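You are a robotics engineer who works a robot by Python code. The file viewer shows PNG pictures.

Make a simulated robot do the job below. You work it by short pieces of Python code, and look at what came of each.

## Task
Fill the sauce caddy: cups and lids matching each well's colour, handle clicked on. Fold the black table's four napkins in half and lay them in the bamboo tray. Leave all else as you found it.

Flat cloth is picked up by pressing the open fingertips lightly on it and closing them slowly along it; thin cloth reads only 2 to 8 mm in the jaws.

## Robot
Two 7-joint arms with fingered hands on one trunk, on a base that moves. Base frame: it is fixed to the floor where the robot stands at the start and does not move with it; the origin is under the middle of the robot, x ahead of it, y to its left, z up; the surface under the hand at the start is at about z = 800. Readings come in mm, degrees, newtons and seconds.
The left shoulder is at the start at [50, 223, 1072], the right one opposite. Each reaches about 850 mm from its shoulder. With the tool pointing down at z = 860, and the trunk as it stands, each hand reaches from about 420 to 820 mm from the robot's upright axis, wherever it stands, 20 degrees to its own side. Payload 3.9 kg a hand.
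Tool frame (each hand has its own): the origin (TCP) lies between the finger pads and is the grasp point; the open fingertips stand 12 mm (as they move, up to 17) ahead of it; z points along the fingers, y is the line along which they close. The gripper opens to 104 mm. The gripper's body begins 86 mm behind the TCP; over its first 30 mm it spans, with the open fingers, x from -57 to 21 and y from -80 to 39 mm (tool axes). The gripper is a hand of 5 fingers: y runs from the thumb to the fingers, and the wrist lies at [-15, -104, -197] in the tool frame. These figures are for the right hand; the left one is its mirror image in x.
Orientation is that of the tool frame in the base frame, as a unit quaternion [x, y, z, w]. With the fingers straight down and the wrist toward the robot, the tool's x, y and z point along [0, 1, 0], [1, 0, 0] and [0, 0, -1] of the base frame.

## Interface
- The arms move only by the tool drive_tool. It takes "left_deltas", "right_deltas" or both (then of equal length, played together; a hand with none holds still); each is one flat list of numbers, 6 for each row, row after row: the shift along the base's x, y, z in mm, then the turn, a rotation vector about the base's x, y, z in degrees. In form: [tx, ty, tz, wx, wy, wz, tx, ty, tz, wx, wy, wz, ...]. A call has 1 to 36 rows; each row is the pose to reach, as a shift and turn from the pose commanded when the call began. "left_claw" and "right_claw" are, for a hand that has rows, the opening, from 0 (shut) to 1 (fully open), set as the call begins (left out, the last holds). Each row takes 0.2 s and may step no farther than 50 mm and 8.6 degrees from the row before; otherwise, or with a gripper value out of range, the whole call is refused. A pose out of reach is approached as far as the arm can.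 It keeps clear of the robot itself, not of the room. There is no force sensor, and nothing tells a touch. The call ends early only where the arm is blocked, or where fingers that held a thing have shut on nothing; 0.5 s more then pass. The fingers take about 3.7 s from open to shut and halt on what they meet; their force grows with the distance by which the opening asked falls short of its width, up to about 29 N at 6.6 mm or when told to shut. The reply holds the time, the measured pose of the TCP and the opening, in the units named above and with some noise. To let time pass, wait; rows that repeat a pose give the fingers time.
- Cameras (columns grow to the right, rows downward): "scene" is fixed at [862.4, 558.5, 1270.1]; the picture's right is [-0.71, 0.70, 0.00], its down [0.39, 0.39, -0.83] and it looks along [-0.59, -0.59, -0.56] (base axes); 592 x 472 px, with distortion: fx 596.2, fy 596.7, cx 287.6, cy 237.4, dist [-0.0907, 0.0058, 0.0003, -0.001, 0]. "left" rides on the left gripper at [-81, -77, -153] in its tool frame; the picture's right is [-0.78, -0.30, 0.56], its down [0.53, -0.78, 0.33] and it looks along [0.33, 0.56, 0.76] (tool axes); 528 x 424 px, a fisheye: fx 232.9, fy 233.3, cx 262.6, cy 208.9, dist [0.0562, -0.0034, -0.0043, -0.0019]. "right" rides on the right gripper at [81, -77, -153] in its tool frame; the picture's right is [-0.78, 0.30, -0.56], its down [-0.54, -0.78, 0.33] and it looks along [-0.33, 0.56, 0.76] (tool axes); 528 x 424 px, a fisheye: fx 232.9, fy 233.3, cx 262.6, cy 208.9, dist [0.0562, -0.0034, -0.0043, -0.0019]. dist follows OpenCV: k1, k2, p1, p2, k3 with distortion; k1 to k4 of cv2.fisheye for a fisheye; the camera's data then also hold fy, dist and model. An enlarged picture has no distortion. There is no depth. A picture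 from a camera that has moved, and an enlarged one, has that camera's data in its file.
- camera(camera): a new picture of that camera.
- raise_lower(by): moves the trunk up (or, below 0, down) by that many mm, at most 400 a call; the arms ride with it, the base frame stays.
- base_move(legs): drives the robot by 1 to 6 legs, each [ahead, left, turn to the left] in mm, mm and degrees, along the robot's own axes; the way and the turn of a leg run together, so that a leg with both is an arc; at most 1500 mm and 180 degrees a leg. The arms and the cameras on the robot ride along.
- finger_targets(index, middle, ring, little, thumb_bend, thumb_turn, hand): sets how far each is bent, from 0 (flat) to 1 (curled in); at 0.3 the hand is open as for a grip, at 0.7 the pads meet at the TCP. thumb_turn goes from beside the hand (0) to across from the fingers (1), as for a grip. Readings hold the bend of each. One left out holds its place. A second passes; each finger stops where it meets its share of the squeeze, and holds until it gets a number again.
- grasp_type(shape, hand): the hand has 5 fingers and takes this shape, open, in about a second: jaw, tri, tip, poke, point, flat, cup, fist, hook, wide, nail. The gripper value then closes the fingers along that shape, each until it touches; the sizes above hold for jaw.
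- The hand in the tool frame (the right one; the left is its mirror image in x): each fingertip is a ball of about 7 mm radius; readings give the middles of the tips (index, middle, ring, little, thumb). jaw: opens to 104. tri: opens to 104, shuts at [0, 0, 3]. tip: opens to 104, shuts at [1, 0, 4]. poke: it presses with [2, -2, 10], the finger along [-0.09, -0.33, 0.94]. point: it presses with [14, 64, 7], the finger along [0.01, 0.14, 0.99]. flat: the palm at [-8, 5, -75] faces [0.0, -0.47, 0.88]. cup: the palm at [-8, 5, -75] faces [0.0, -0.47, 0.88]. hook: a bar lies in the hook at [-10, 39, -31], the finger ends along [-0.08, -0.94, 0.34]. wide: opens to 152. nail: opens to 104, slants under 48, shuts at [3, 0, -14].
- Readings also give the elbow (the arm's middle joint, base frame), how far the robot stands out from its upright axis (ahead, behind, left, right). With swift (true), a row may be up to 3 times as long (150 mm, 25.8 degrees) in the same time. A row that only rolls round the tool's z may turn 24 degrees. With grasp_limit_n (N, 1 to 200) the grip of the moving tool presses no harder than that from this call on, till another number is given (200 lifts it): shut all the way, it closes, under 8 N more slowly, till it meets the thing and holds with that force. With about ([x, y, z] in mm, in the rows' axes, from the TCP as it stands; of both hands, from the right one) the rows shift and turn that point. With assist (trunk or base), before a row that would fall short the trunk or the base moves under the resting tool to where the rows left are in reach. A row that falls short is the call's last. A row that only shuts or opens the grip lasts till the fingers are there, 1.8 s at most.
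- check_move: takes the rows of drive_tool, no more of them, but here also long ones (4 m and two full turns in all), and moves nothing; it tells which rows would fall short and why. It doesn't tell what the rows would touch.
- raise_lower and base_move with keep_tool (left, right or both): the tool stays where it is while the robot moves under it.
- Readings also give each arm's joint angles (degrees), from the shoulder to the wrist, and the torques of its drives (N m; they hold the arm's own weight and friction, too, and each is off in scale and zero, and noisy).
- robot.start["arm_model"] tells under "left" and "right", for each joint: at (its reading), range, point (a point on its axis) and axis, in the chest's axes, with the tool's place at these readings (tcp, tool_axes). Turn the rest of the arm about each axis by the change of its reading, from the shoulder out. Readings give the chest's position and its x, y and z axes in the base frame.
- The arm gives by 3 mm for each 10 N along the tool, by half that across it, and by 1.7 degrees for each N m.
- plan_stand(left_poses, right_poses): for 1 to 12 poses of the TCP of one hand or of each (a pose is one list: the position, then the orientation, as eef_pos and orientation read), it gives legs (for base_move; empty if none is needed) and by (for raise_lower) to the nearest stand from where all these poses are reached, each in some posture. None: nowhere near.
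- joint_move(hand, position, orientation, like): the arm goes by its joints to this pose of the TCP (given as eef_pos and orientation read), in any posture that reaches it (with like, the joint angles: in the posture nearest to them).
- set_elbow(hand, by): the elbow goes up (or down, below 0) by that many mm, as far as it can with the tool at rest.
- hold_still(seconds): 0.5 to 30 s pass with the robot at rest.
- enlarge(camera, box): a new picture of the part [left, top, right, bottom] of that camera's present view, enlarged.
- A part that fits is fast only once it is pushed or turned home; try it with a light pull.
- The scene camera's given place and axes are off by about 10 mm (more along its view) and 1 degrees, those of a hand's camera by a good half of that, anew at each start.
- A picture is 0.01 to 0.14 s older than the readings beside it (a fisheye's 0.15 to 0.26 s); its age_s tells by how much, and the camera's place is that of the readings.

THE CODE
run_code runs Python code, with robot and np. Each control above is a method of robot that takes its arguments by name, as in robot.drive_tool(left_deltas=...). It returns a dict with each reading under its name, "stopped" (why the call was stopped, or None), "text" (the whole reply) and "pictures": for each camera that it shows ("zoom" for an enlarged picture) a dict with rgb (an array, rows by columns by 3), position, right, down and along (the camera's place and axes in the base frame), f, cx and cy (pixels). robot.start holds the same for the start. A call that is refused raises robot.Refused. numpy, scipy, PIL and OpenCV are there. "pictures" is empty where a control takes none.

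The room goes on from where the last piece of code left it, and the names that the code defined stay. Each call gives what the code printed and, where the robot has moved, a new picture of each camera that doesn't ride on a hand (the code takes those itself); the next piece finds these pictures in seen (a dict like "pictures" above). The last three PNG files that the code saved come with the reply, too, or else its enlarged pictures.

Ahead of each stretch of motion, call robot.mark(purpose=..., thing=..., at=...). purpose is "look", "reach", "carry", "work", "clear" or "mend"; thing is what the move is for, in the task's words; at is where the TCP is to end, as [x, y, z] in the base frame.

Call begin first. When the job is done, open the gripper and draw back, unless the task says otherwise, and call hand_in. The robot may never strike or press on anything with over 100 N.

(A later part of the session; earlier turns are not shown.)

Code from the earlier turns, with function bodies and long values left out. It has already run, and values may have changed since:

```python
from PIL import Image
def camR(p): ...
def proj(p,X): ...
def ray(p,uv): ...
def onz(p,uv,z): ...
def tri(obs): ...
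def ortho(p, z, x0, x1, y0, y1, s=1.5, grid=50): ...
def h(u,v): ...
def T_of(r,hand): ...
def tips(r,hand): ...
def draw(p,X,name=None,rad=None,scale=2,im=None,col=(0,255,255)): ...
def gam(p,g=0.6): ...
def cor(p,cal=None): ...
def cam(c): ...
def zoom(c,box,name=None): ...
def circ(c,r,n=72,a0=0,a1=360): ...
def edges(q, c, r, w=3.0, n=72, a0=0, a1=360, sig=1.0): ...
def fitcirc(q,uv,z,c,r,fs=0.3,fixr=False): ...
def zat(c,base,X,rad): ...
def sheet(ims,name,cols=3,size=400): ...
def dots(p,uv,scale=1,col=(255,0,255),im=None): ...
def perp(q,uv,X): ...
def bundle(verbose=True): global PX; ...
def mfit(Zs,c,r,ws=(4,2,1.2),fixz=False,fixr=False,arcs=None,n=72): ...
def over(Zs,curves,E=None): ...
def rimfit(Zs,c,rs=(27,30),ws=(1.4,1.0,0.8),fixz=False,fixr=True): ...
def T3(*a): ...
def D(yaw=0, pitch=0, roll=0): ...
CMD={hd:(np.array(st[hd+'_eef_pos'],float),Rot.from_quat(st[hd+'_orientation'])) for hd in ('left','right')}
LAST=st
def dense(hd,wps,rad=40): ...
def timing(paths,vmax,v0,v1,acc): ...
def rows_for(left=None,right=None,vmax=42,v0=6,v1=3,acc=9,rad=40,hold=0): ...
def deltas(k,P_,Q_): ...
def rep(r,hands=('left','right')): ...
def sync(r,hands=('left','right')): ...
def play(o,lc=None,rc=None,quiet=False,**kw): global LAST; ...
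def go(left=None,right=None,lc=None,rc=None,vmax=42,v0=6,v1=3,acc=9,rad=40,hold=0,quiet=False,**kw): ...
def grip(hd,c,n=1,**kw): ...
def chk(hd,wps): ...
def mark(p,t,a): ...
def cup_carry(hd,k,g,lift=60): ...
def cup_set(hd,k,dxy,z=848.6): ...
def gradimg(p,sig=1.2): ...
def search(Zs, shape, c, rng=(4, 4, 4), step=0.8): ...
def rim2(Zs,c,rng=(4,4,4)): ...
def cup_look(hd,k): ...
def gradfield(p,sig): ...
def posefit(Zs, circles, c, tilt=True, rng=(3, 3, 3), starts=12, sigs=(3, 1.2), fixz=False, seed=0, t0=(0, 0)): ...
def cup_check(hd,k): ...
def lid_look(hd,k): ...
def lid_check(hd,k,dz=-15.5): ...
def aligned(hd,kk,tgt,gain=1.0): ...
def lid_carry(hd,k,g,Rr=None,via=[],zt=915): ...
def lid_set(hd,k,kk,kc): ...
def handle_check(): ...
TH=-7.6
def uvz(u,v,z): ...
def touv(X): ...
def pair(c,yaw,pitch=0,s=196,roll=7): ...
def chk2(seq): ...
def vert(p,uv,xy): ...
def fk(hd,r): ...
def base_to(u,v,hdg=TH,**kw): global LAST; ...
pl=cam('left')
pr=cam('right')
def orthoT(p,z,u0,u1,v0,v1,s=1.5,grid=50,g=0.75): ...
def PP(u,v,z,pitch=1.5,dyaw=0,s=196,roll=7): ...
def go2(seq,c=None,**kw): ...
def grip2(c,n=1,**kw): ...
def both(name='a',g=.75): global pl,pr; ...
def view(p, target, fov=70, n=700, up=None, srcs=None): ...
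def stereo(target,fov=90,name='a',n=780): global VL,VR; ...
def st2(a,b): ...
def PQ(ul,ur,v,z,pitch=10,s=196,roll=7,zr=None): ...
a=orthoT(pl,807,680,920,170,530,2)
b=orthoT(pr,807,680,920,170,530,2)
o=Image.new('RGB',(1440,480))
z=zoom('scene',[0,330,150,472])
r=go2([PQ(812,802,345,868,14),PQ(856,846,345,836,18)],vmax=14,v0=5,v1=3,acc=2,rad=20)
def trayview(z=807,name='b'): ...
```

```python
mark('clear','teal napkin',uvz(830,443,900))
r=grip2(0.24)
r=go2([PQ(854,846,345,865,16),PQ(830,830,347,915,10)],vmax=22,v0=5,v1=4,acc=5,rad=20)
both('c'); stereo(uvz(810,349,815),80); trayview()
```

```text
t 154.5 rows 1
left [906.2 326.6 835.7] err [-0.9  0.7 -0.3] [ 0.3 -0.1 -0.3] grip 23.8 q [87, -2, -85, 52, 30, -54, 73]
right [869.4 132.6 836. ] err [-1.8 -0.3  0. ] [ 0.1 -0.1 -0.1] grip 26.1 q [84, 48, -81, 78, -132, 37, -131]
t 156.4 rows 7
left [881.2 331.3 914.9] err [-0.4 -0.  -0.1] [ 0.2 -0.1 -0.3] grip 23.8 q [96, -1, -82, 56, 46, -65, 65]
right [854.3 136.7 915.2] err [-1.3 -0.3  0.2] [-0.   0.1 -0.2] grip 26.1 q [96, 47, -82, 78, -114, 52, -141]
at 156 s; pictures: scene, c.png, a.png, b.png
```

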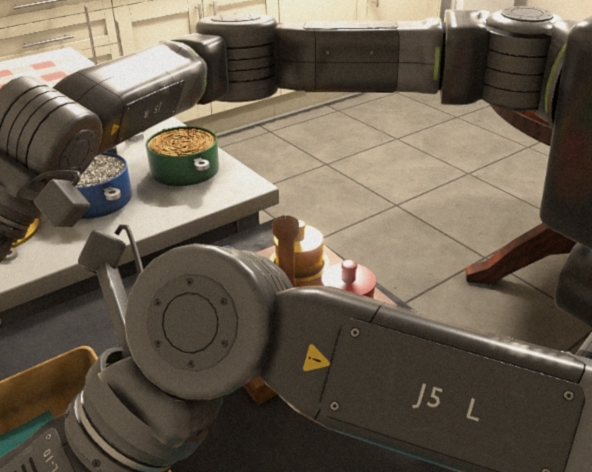

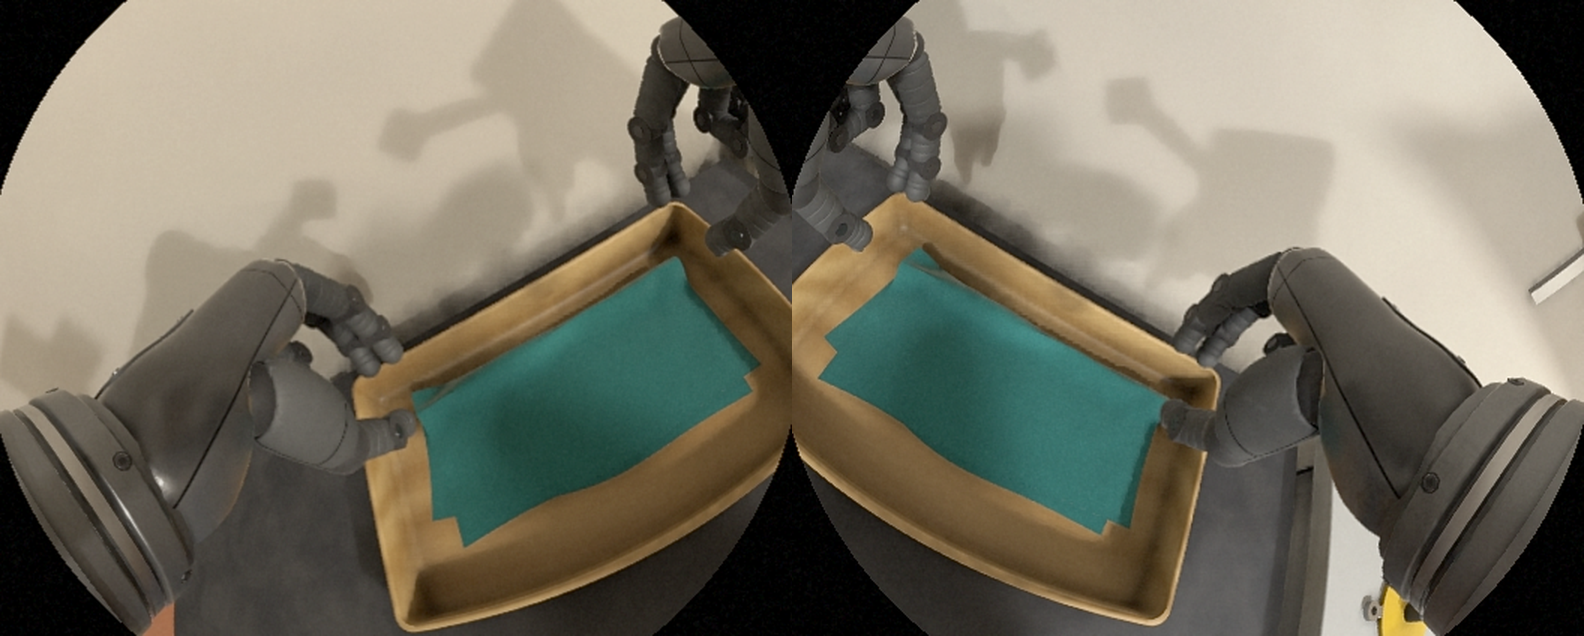

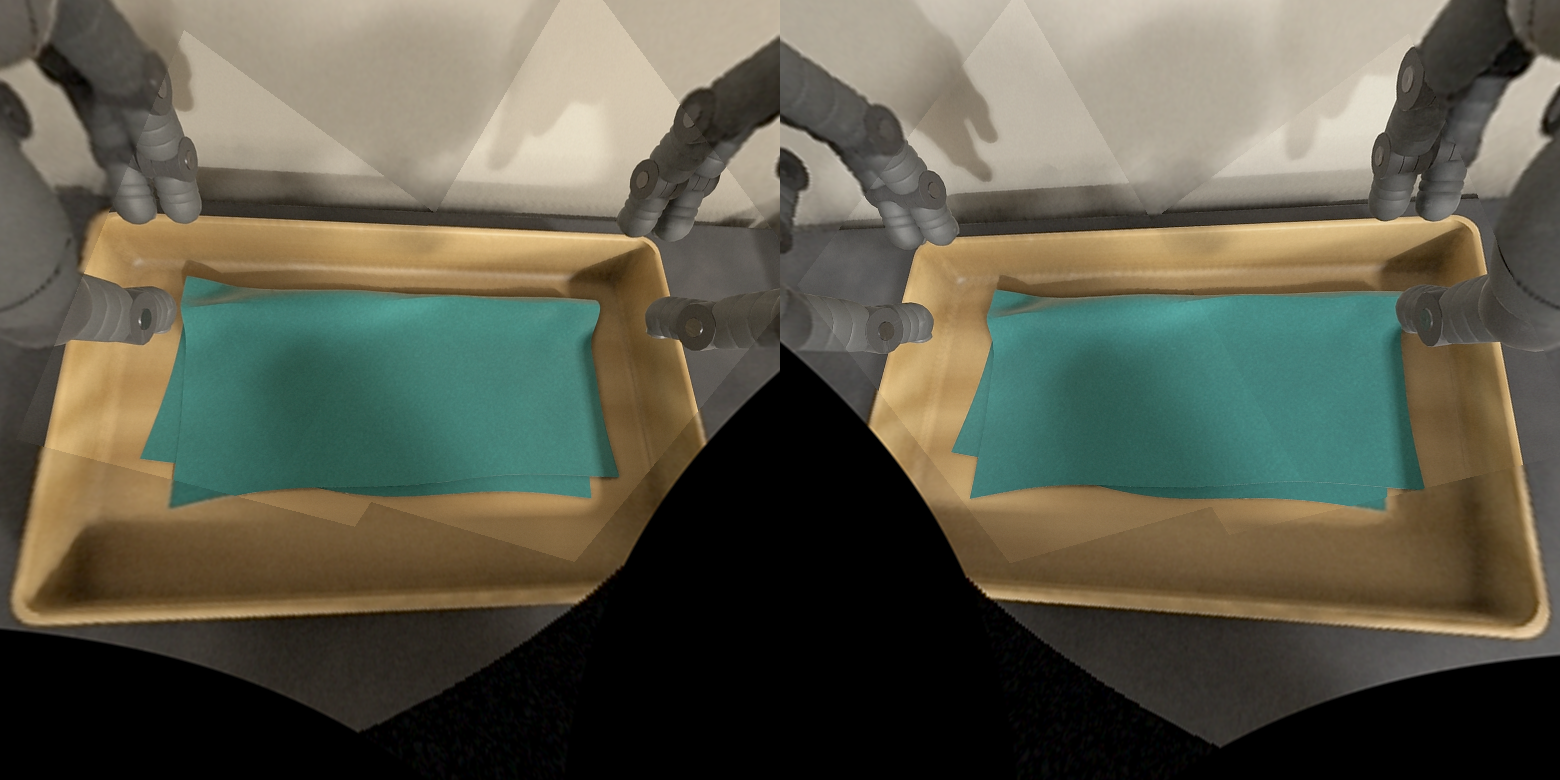

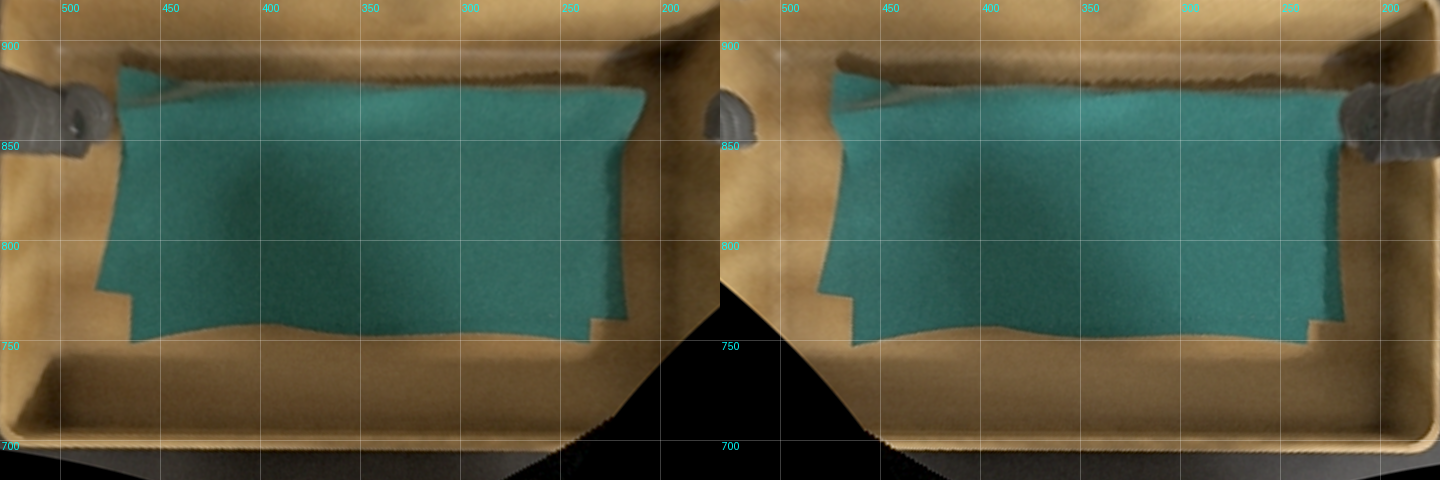

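```python
def tip_pose(hd,i,X,Rr):
    return (np.array(X,float)-Rr.apply(LAST[hd+'_fingertips'][i]),Rr)
print(LAST['left_fingertips'],touv(CMD['left'][0]),touv(CMD['right'][0]))
Rt=D(TH,13,-7)
a=tip_pose('left',4,uvz(760,452,850),Rt); b=tip_pose('left',4,uvz(757,452,813.3),Rt)
mark('mend','teal napkin',b[0])
r=go(left=[a,b],vmax=22,v1=2,acc=5,rad=20)
T=tips(r,'left'); print(np.c_[touv(T),T[:,2]].round(1),r['left_joint torques'])
both('c'); trayview()
```

```text
[[-7.2, 19.6, 3.8], [9.3, 19.4, 4.2], [24.8, -7.7, -55.9], [35.8, -7.8, -62.0], [-0.6, -21.6, 3.0]] [830. 445.] [830. 249.]
t 158.7 rows 9
left [829.  346.1 822.5] err [-1.5 -0.1  1.5] [ 0.1  0.  -0.3] grip 24.1 q [87, 6, -88, 75, 32, -66, 82]
[[795.7 445.  824.1]
 [796.1 461.3 821.7]
 [756.8 484.1 872. ]
 [755.7 495.8 876.6]
 [757.2 451.4 814.7]] [16.3, -0.15, 6.27, 0.04, -0.65, 0.03, 0.03]
at 159 s; pictures: scene, c.png, b.png
```

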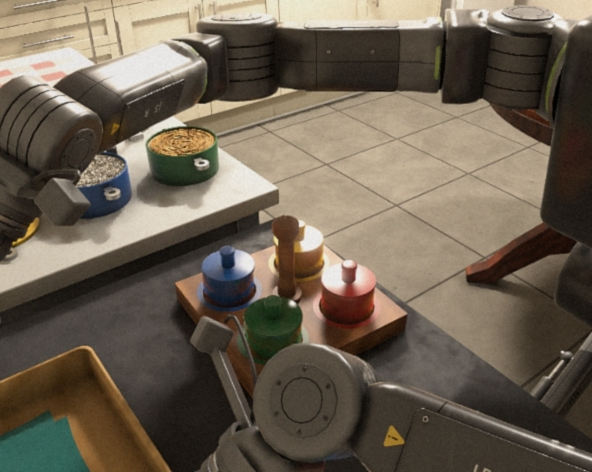

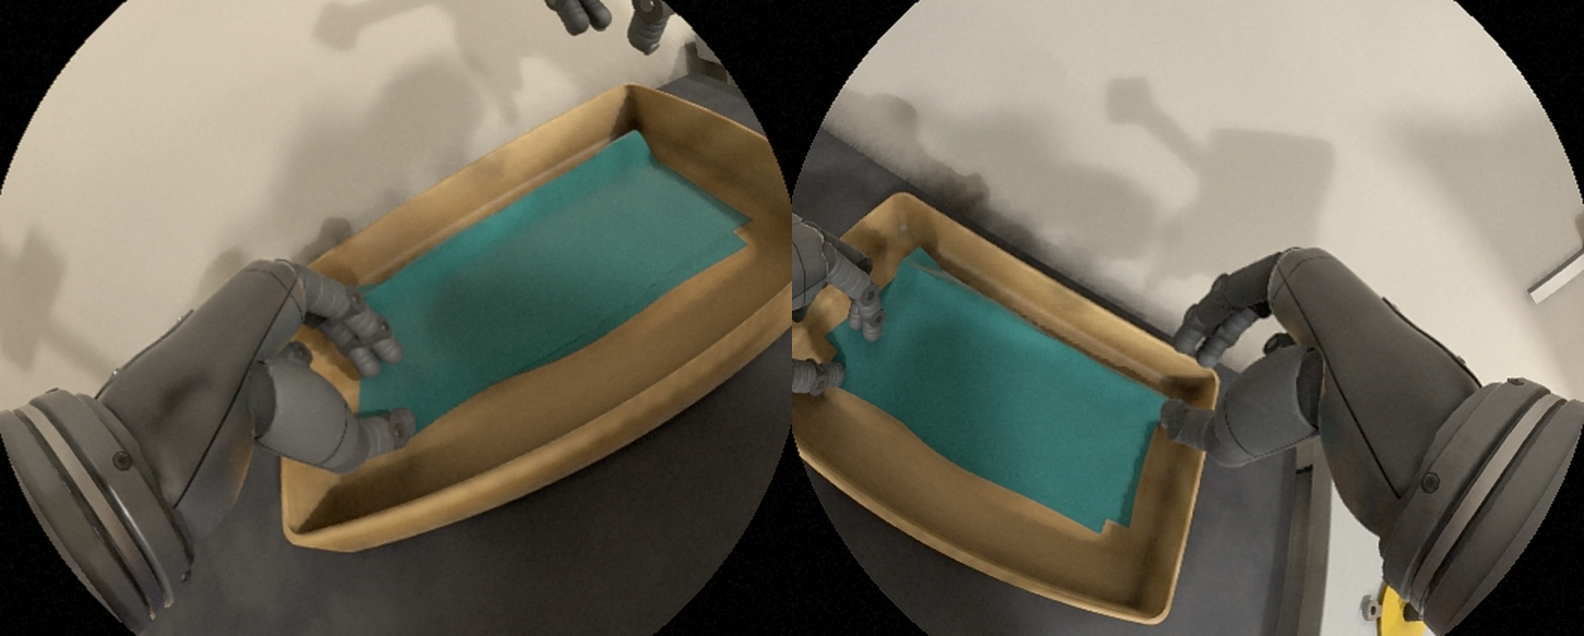

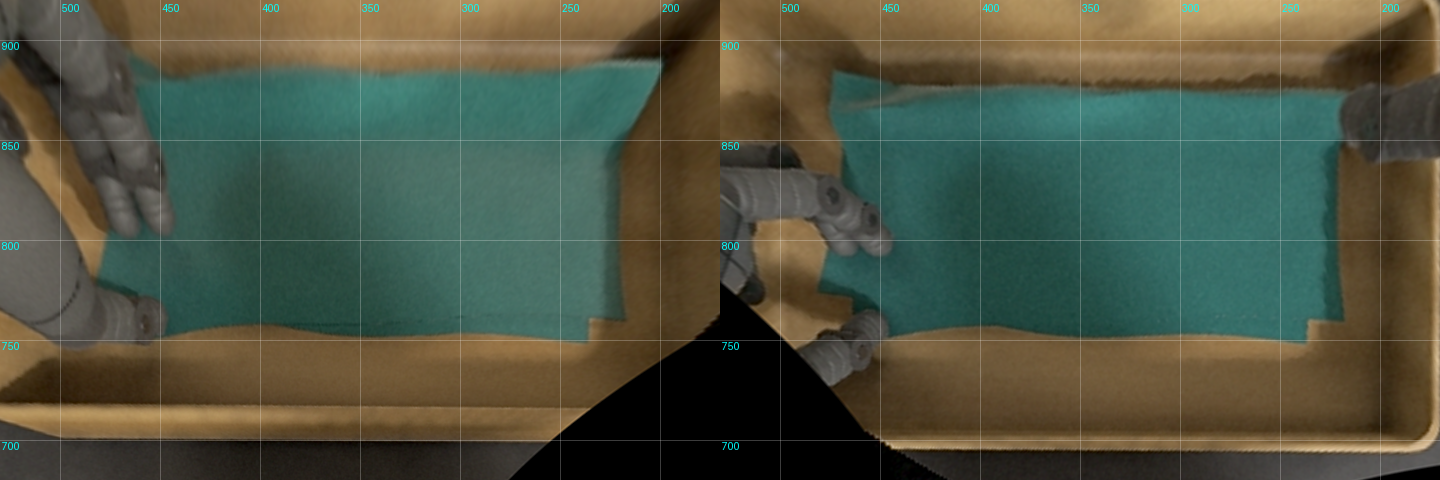

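```python
p0=CMD['left'][0].copy()
r=go(left=[p0+uvz(15,11,0.3)],vmax=5,v0=3,v1=2)
T=tips(r,'left'); print(np.c_[touv(T),T[:,2]].round(1)[4])
both('c'); trayview()
```

```text
t 160.0 rows 4
left [845.7 355.7 822.1] err [-1.1  0.6  0.8] [ 0.1  0.  -0.3] grip 25.9 q [87, 7, -88, 73, 32, -64, 79]
[772.  464.2 814.4]
at 160 s; pictures: scene, c.png, b.png
```

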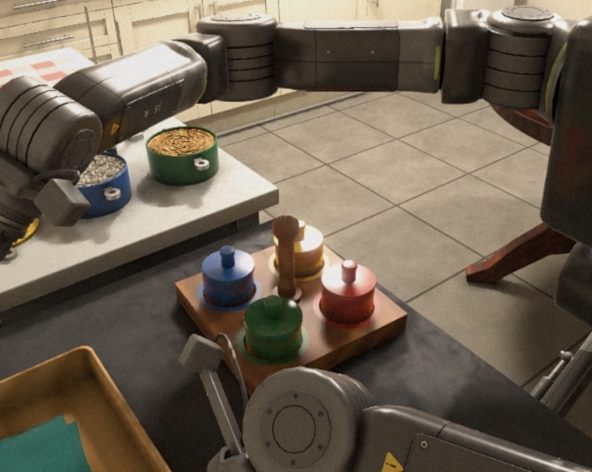

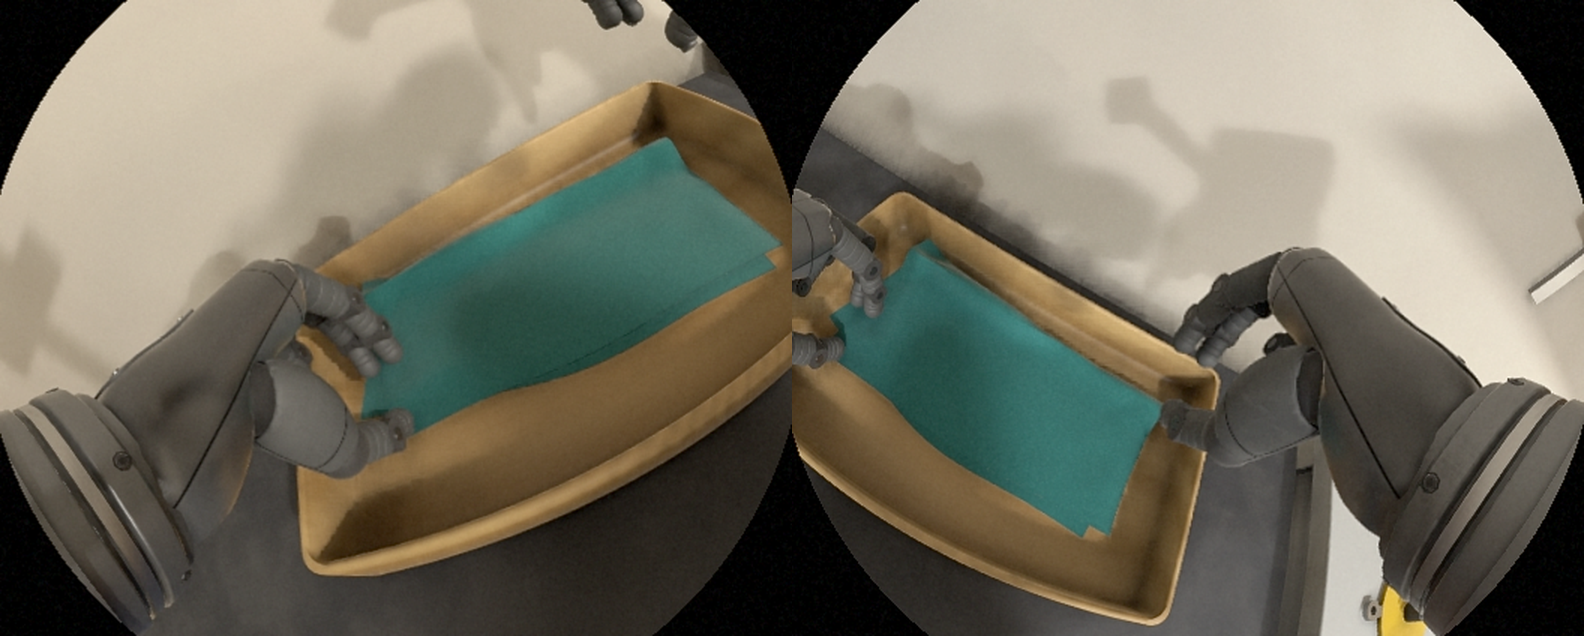

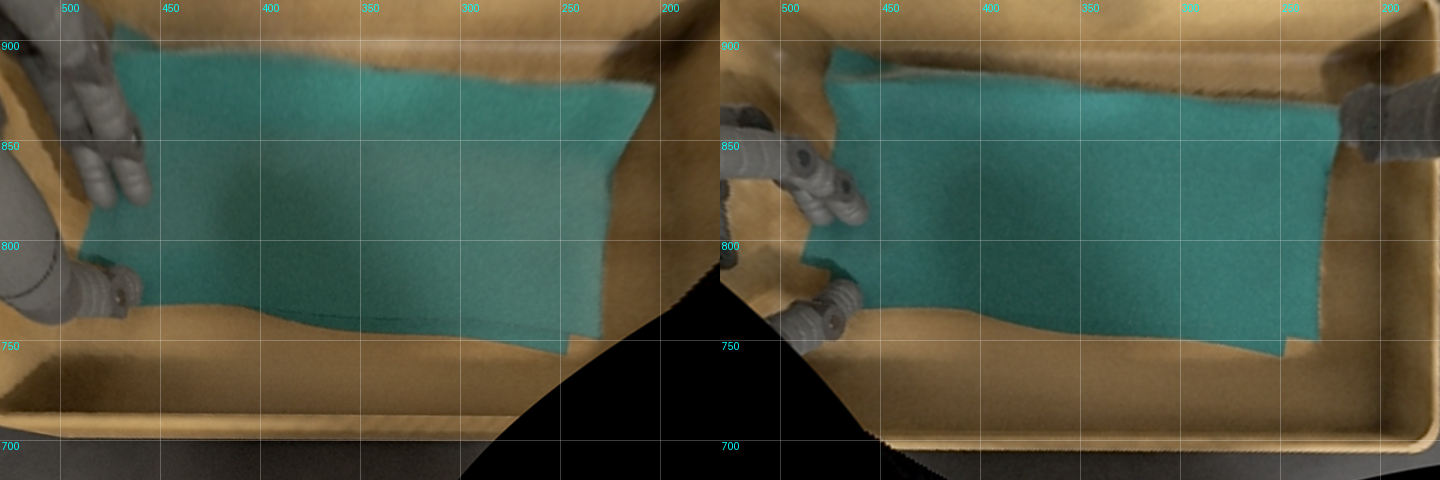

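```python
mark('clear','teal napkin',PP(830,349,925,10)[0][0])
p0=CMD['left'][0].copy()
go(left=[p0+[0,0,40],PP(830,347,915,10)[0]],vmax=30,acc=7,rad=20)
both('c'); trayview()
mark('reach','orange napkin',uvz(785,1083,811))
r=base_to(130,810)
r=go2([PP(780,985,885,2.2)],0.33,rad=50)
print(r['left_elbow'],r['right_elbow'])
both('c')
def napview(u,v,name='a',z=802):
    a=orthoT(pl,z,u-170,u+170,v-170,v+170,2.2); b=orthoT(pr,z,u-170,u+170,v-170,v+170,2.2)
    sheet([a,b],name,2,748)
napview(785,985)
```

```text
t 161.8 rows 7
left [880.8 331.3 914.5] err [-0.8 -0.  -0.5] [ 0.2  0.2 -0.3] grip 24.4 q [96, -1, -82, 56, 46, -65, 64]
leg [  1.6 285.4   0. ] now [239.1, 791.7, -7.0] [132.3 816.4] t 164.5
left [920.  618.7 914.3] err [-2.7 -4.  -0.7] [ 0.2  0.1 -0.5] grip 24.4 q [96, -1, -82, 56, 46, -65, 64]
right [893.3 424.2 914.8] err [-4.1 -4.1 -0.2] [-0.   0.1 -0.4] grip 26.1 q [96, 47, -82, 78, -114, 52, -141]
t 168.3 rows 13
left [913.9 965.8 884.5] err [-2.5 -4.5 -0.5] [ 0.1 -0.2 -0.6] grip 33.1 q [90, 49, -76, 86, 65, -61, 41]
right [886.1 772.4 885.1] err [-4.4 -3.6  0.1] [-0.1  0.  -0.3] grip 33.4 q [96, 6, -86, 69, -127, 71, -109]
[572.0, 1210.0, 1043.0] [582.0, 509.0, 1064.0]
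at 168 s; pictures: scene, b.png, c.png, a.png
```

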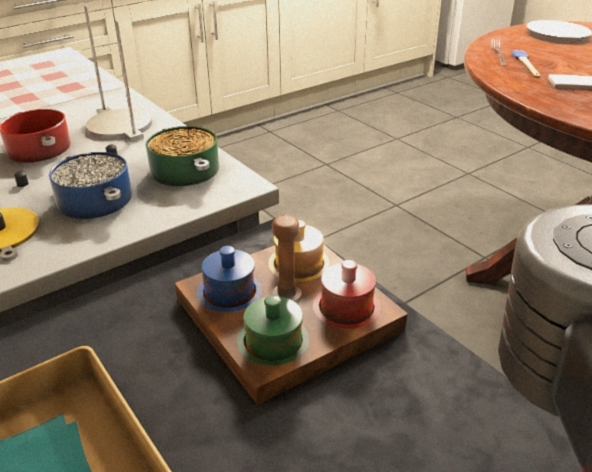

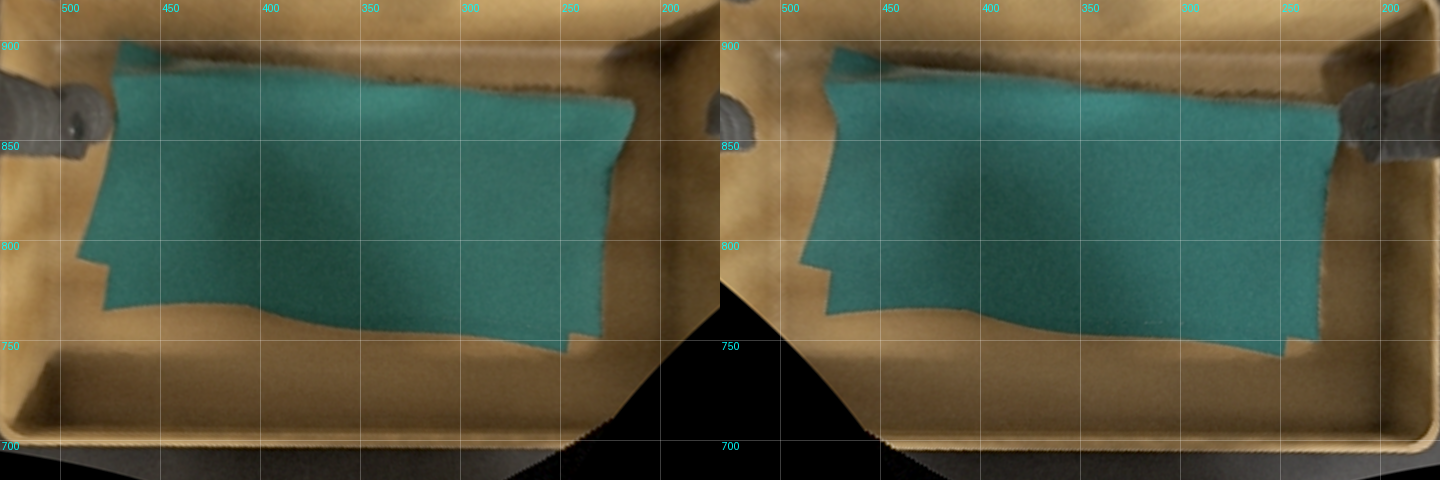

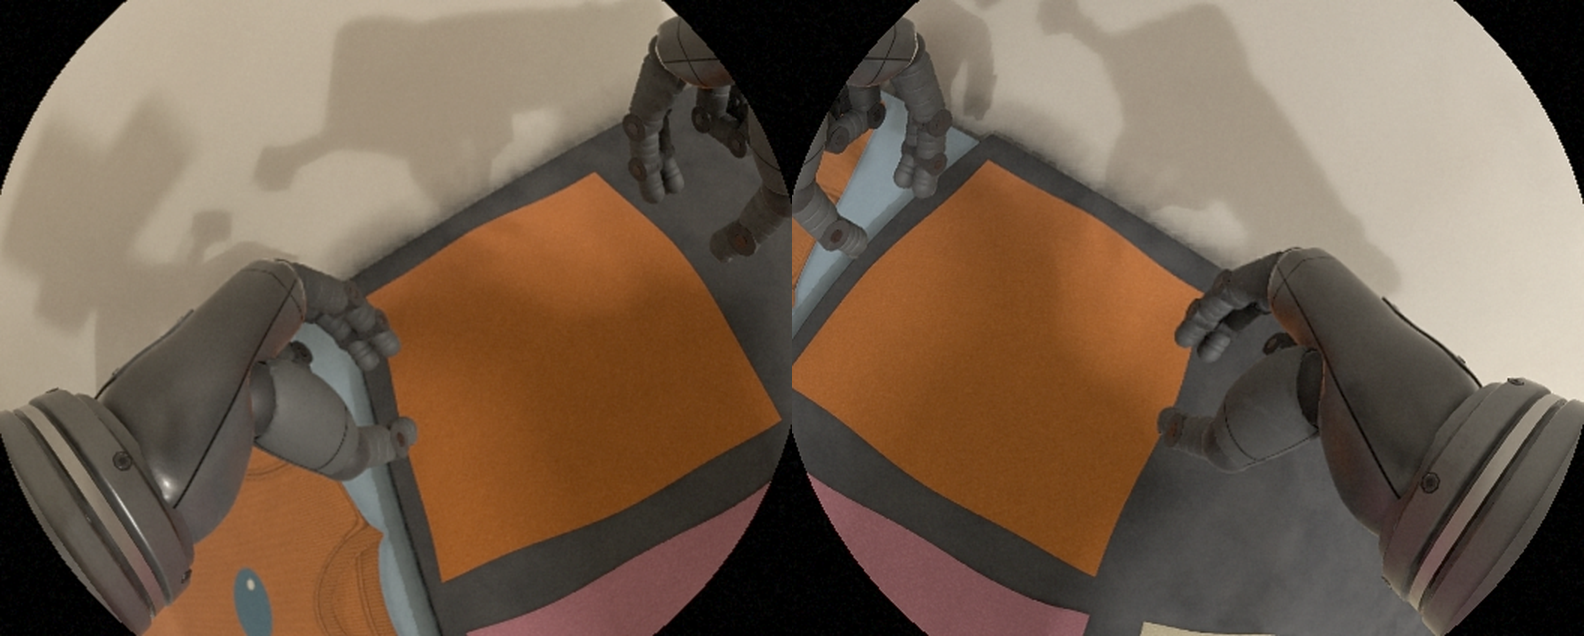

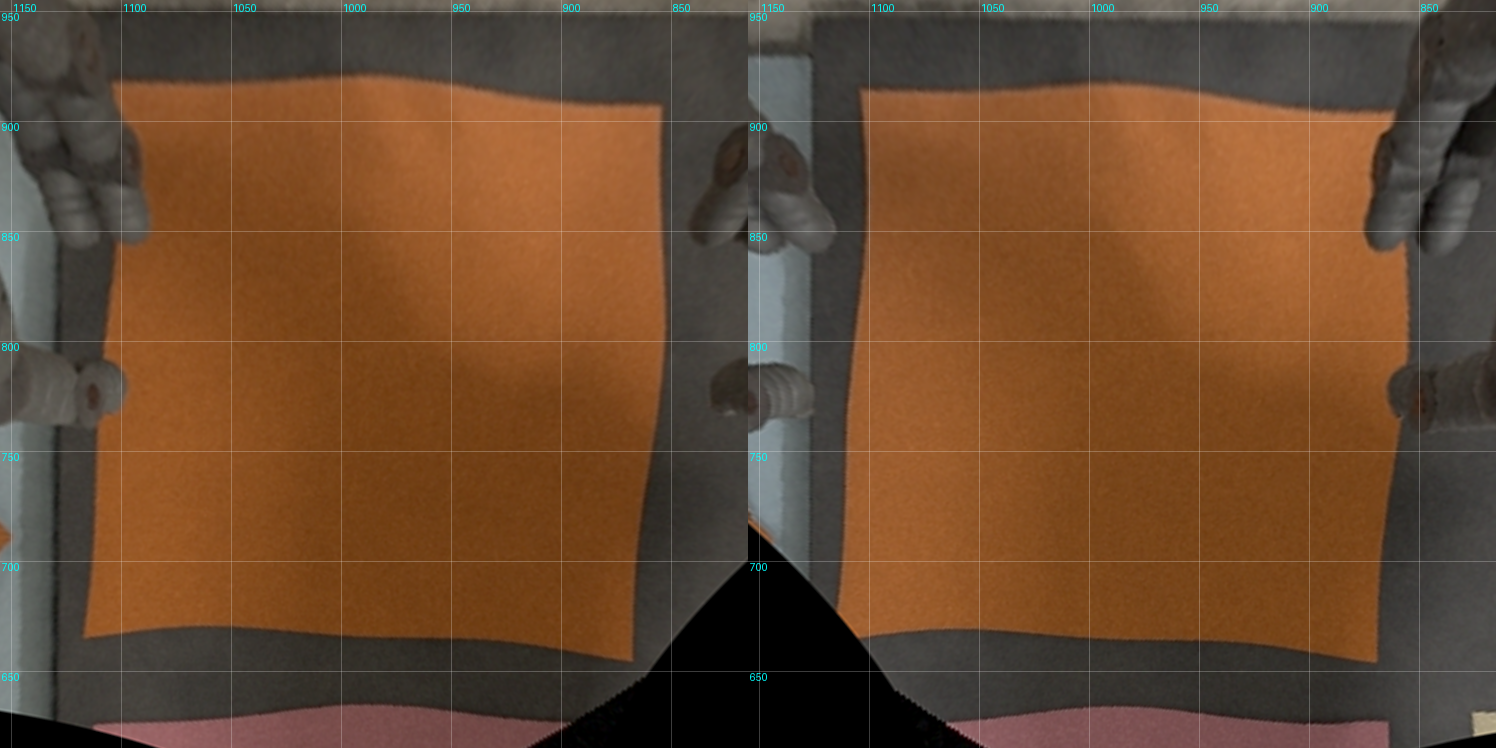

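```python
sync(LAST)
def pinch(u,v,dy,z=810.3):
    mark('reach',NAP+' napkin',PP(u,v,z,2.5,dy)[0][0])
    r=go2([PP(u,v,z+18,2.5,dy),PP(u,v,z,2.5,dy)],vmax=20,v1=2,acc=4,rad=15)
    for hd in ('left','right'):
        T=tips(r,hd); print(np.c_[touv(T),T[:,2]].round(1)[[0,1,4]].tolist())
    r=grip2(0.0,n=1,grasp_limit_n=22)
    for hd in ('left','right'):
        T=tips(r,hd); print(np.c_[touv(T),T[:,2]].round(1)[[0,1,4]].tolist())
    both('c'); napview(u,v)
NAP='orange'
pinch(783,982,-2.3)
```

```text
t 170.1 rows 7
left [922.9 966.7 813.3] err [0.1 0.3 3. ] [-0.1  0.4 -0.1] grip 33.5 q [84, 47, -80, 80, 64, -52, 38]
right [888.9 773.2 812.5] err [-0.2 -0.1  2.2] [-0.4 -0.1  0.2] grip 33.7 q [90, 4, -91, 67, -133, 66, -104]
[[810.7, 1071.4, 810.9], [811.6, 1087.9, 809.4], [762.4, 1080.9, 809.3]]
[[803.3, 892.0, 810.4], [801.3, 874.6, 808.8], [754.1, 884.8, 808.2]]
t 172.7 rows 1
left [922.3 967.1 810.4] err [-0.5  0.7  0.1] [-0.1  0.4 -0.1] grip 0.0 q [84, 48, -80, 81, 63, -52, 39]
right [889.3 773.  810.5] err [ 0.2 -0.3  0.2] [-0.4 -0.1  0.2] grip 0.0 q [90, 4, -91, 67, -133, 66, -104]
[[783.6, 1070.6, 808.3], [780.1, 1089.7, 809.0], [778.4, 1080.2, 810.1]]
[[778.0, 892.5, 807.9], [773.8, 874.8, 807.9], [772.9, 884.7, 810.1]]
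at 173 s; pictures: scene, c.png, a.png
```

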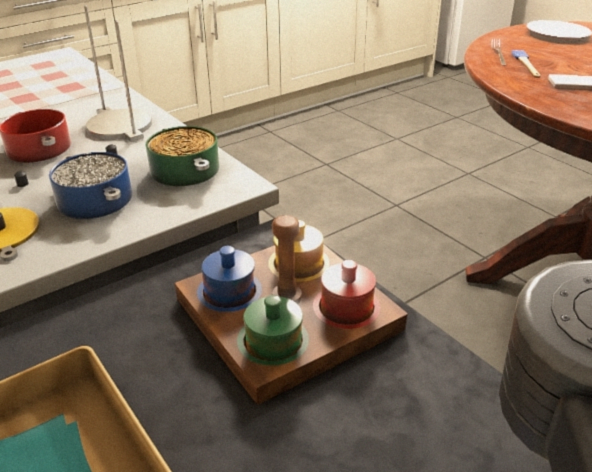

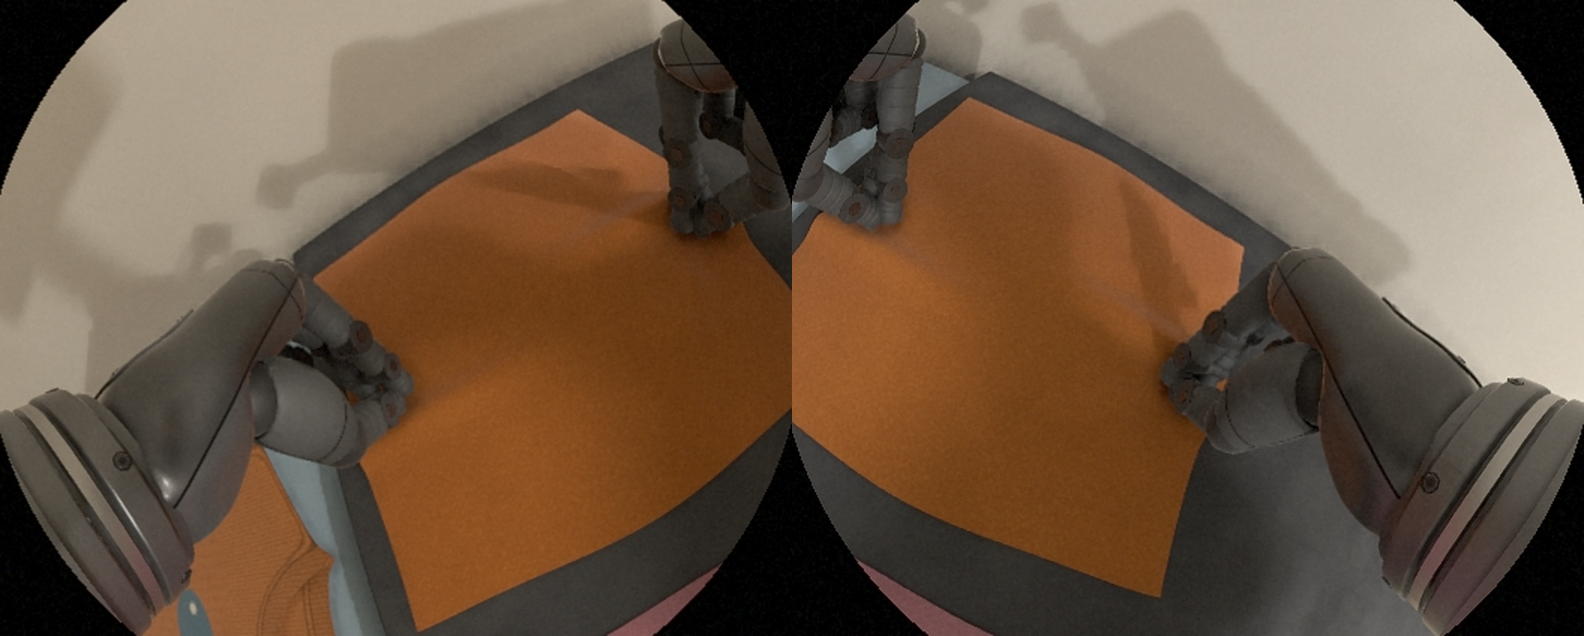

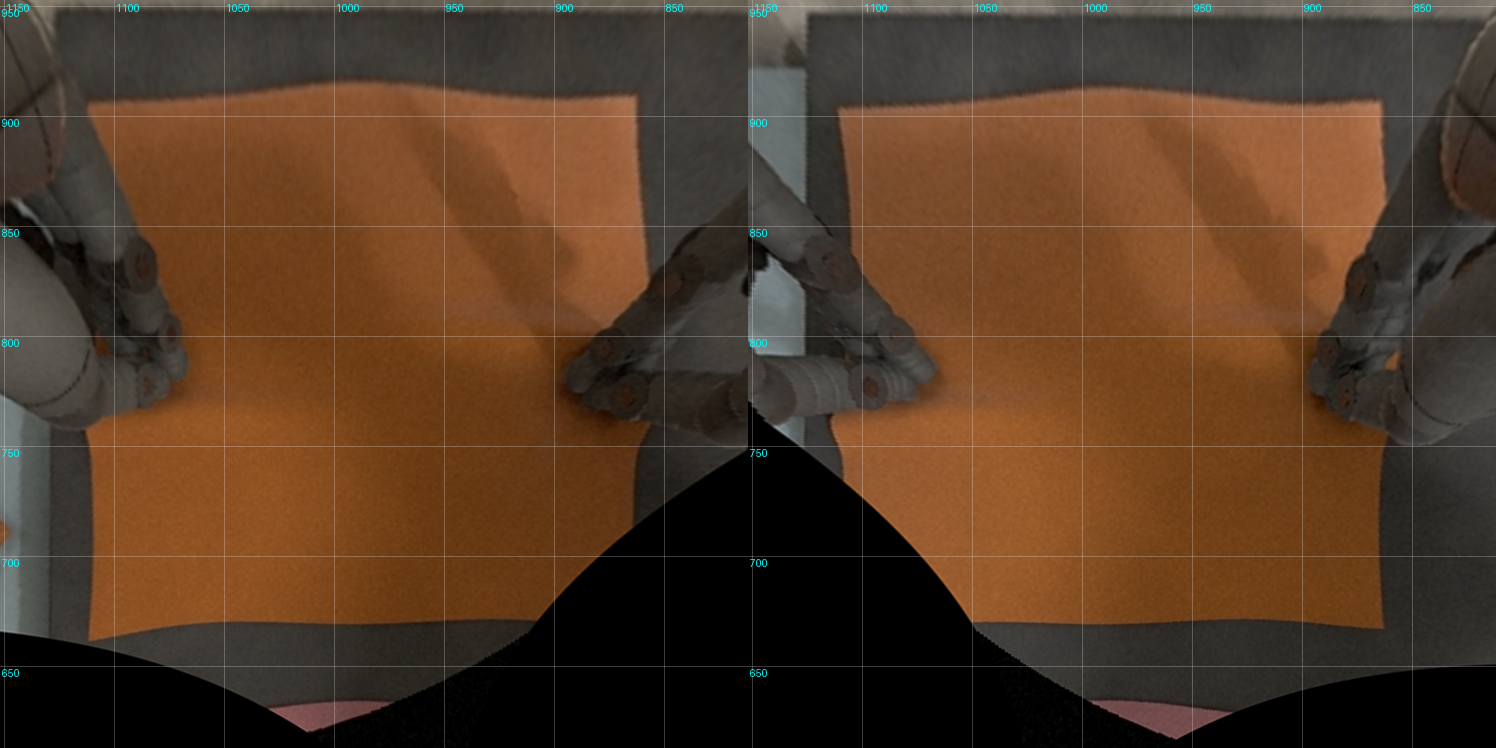

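```python
mark('work','orange napkin',PP(783,982,830,2.5,-2.3)[0][0])
r=go2([PP(783,982,832,2.5,-2.3)],vmax=10,v0=4,v1=4)
both('c'); napview(783,982)
```

```text
clock: 173.3
left_eef_pos: [922.6, 966.8, 816.3]
left_orientation: [0.765, 0.641, -0.036, 0.054]
left_grip_width: 0.0
left_shape: tri
left_bend: [0.71, 0.75, 1.0, 1.0, 0.67, 1.0]
left_fingertips: [[-10.4, -0.8, 3.5], [10.0, -7.6, -1.7], [25.0, -4.5, -64.8], [36.4, -5.6, -69.8], [-0.8, -4.8, 0.4]]
left_joint angles: [84.3, 47.5, -79.3, 81.2, 63.6, -52.5, 38.5]
left_joint torques: [16.15, 2.71, 8.0, 0.73, -0.33, 0.58, 0.08]
left_elbow: [573.0, 1204.0, 1017.0]
right_eef_pos: [889.5, 773.2, 815.9]
right_orientation: [0.762, 0.644, 0.059, -0.021]
right_grip_width: 0.0
right_shape: tri
right_bend: [0.71, 0.73, 1.0, 1.0, 0.68, 1.0]
right_fingertips: [[9.2, -1.4, 2.6], [-8.8, -5.5, 2.0], [-25.2, -5.9, -64.8], [-36.5, -6.2, -70.6], [0.6, -6.4, 0.2]]
right_joint angles: [91.0, 4.5, -90.4, 67.0, -132.3, 66.2, -103.8]
right_joint torques: [16.85, -1.05, 6.2, -0.49, -0.56, -0.29, 0.33]
right_elbow: [581.0, 517.0, 1029.0]
left joints allow a turn about the tool's z of: [80.0, -110.0]
right joints allow a turn about the tool's z of: [50.0, -40.0]
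trunk travel left (down, up): [-192.0, 199.0]
robot x, y, heading: [239.1, 791.7, -7.1]
stands out: [700.0, 420.0, 520.0, 290.0]
chest position: [251.3, 791.7, 1075.1]
chest axes: [[0.9813, -0.1268, -0.1445], [0.1279, 0.9918, -0.0016], [0.1435, -0.017, 0.9895]]
stopped in row 1 (left hand): the held thing left the tool; the commanded pose is now the measured one
left [922.6 966.8 816.3] err [ -0.2   0.4 -15.7] [-0.1  0.4 -0.1] grip 0.0 q [84, 48, -79, 81, 64, -52, 38]
right [889.5 773.2 815.9] err [  0.4  -0.1 -16.1] [-0.3  0.   0.1] grip 0.0 q [91, 4, -90, 67, -132, 66, -104]
STOPPED: stopped in row 1 (left hand): the held thing left the tool; the commanded pose is now the measured one
Traceback (most recent call last):
  File "code70", line 3, in <module>
    r=go2([PP(783,982,832,2.5,-2.3)],vmax=10,v0=4,v1=4)
  File "code53", line 4, in go2
    return go(left=[w[0] for w in seq],right=[w[1] for w in seq],lc=c,rc=c,**kw)
  File "code14", line 65, in go
    return play(rows_for(left,right,vmax,v0,v1,acc,rad,hold),lc,rc,quiet,**kw)
  File "code14", line 61, in play
    print(r['text']); rep(r,o); sync(r,o); raise RuntimeError('stopped')
                                           ^^^^^^^^^^^^^^^^^^^^^^^^^^^^^
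RuntimeError: stopped
at 173 s; pictures: scene
```

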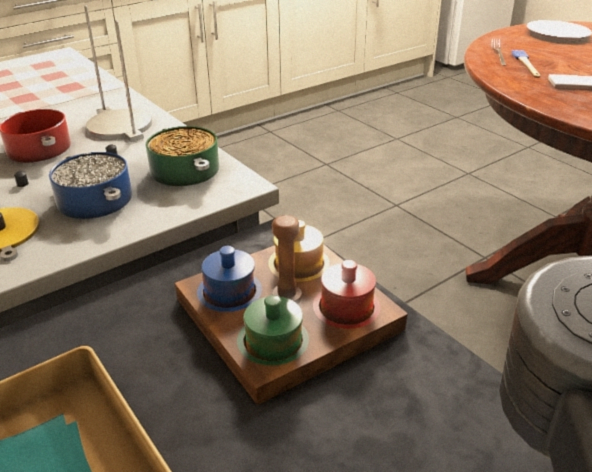

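```python
mark('mend','orange napkin',PP(785,987,811)[0][0])
r=go2([PP(785,987,828,2.2,0.5)],0.73,vmax=6,v0=4,v1=3,hold=1)
r=grip2(0.73)
print(r['left_fingertips'],r['right_fingertips'])
both('c'); napview(785,987)
```

```text
t 174.8 rows 4
left [921.3 972.1 828.3] err [0.5 0.3 0.3] [ 0.1 -0.1  0.2] grip 75.1 q [85, 48, -79, 83, 61, -55, 43]
right [896.3 777.4 827.9] err [-0.2  0.1 -0.1] [-0.  -0.1  0.1] grip 77.7 q [92, 4, -89, 65, -130, 64, -108]
t 175.0 rows 1
left [921.2 972.1 828.3] err [0.4 0.3 0.3] [ 0.1 -0.1  0.2] grip 75.0 q [85, 48, -79, 83, 61, -55, 43]
right [896.2 777.6 827.9] err [-0.3  0.3 -0.1] [-0.  -0.1  0.1] grip 77.9 q [92, 4, -89, 65, -130, 64, -108]
[[-9.0, 44.6, 3.9], [8.9, 45.1, 3.4], [24.4, -7.4, -55.2], [36.2, -7.7, -61.9], [-0.3, -46.6, 2.9]] [[9.3, 44.8, 4.7], [-8.3, 44.4, 3.7], [-24.7, -7.2, -56.3], [-36.5, -7.4, -62.2], [0.1, -45.6, 2.8]]
at 175 s; pictures: scene, c.png, a.png
```

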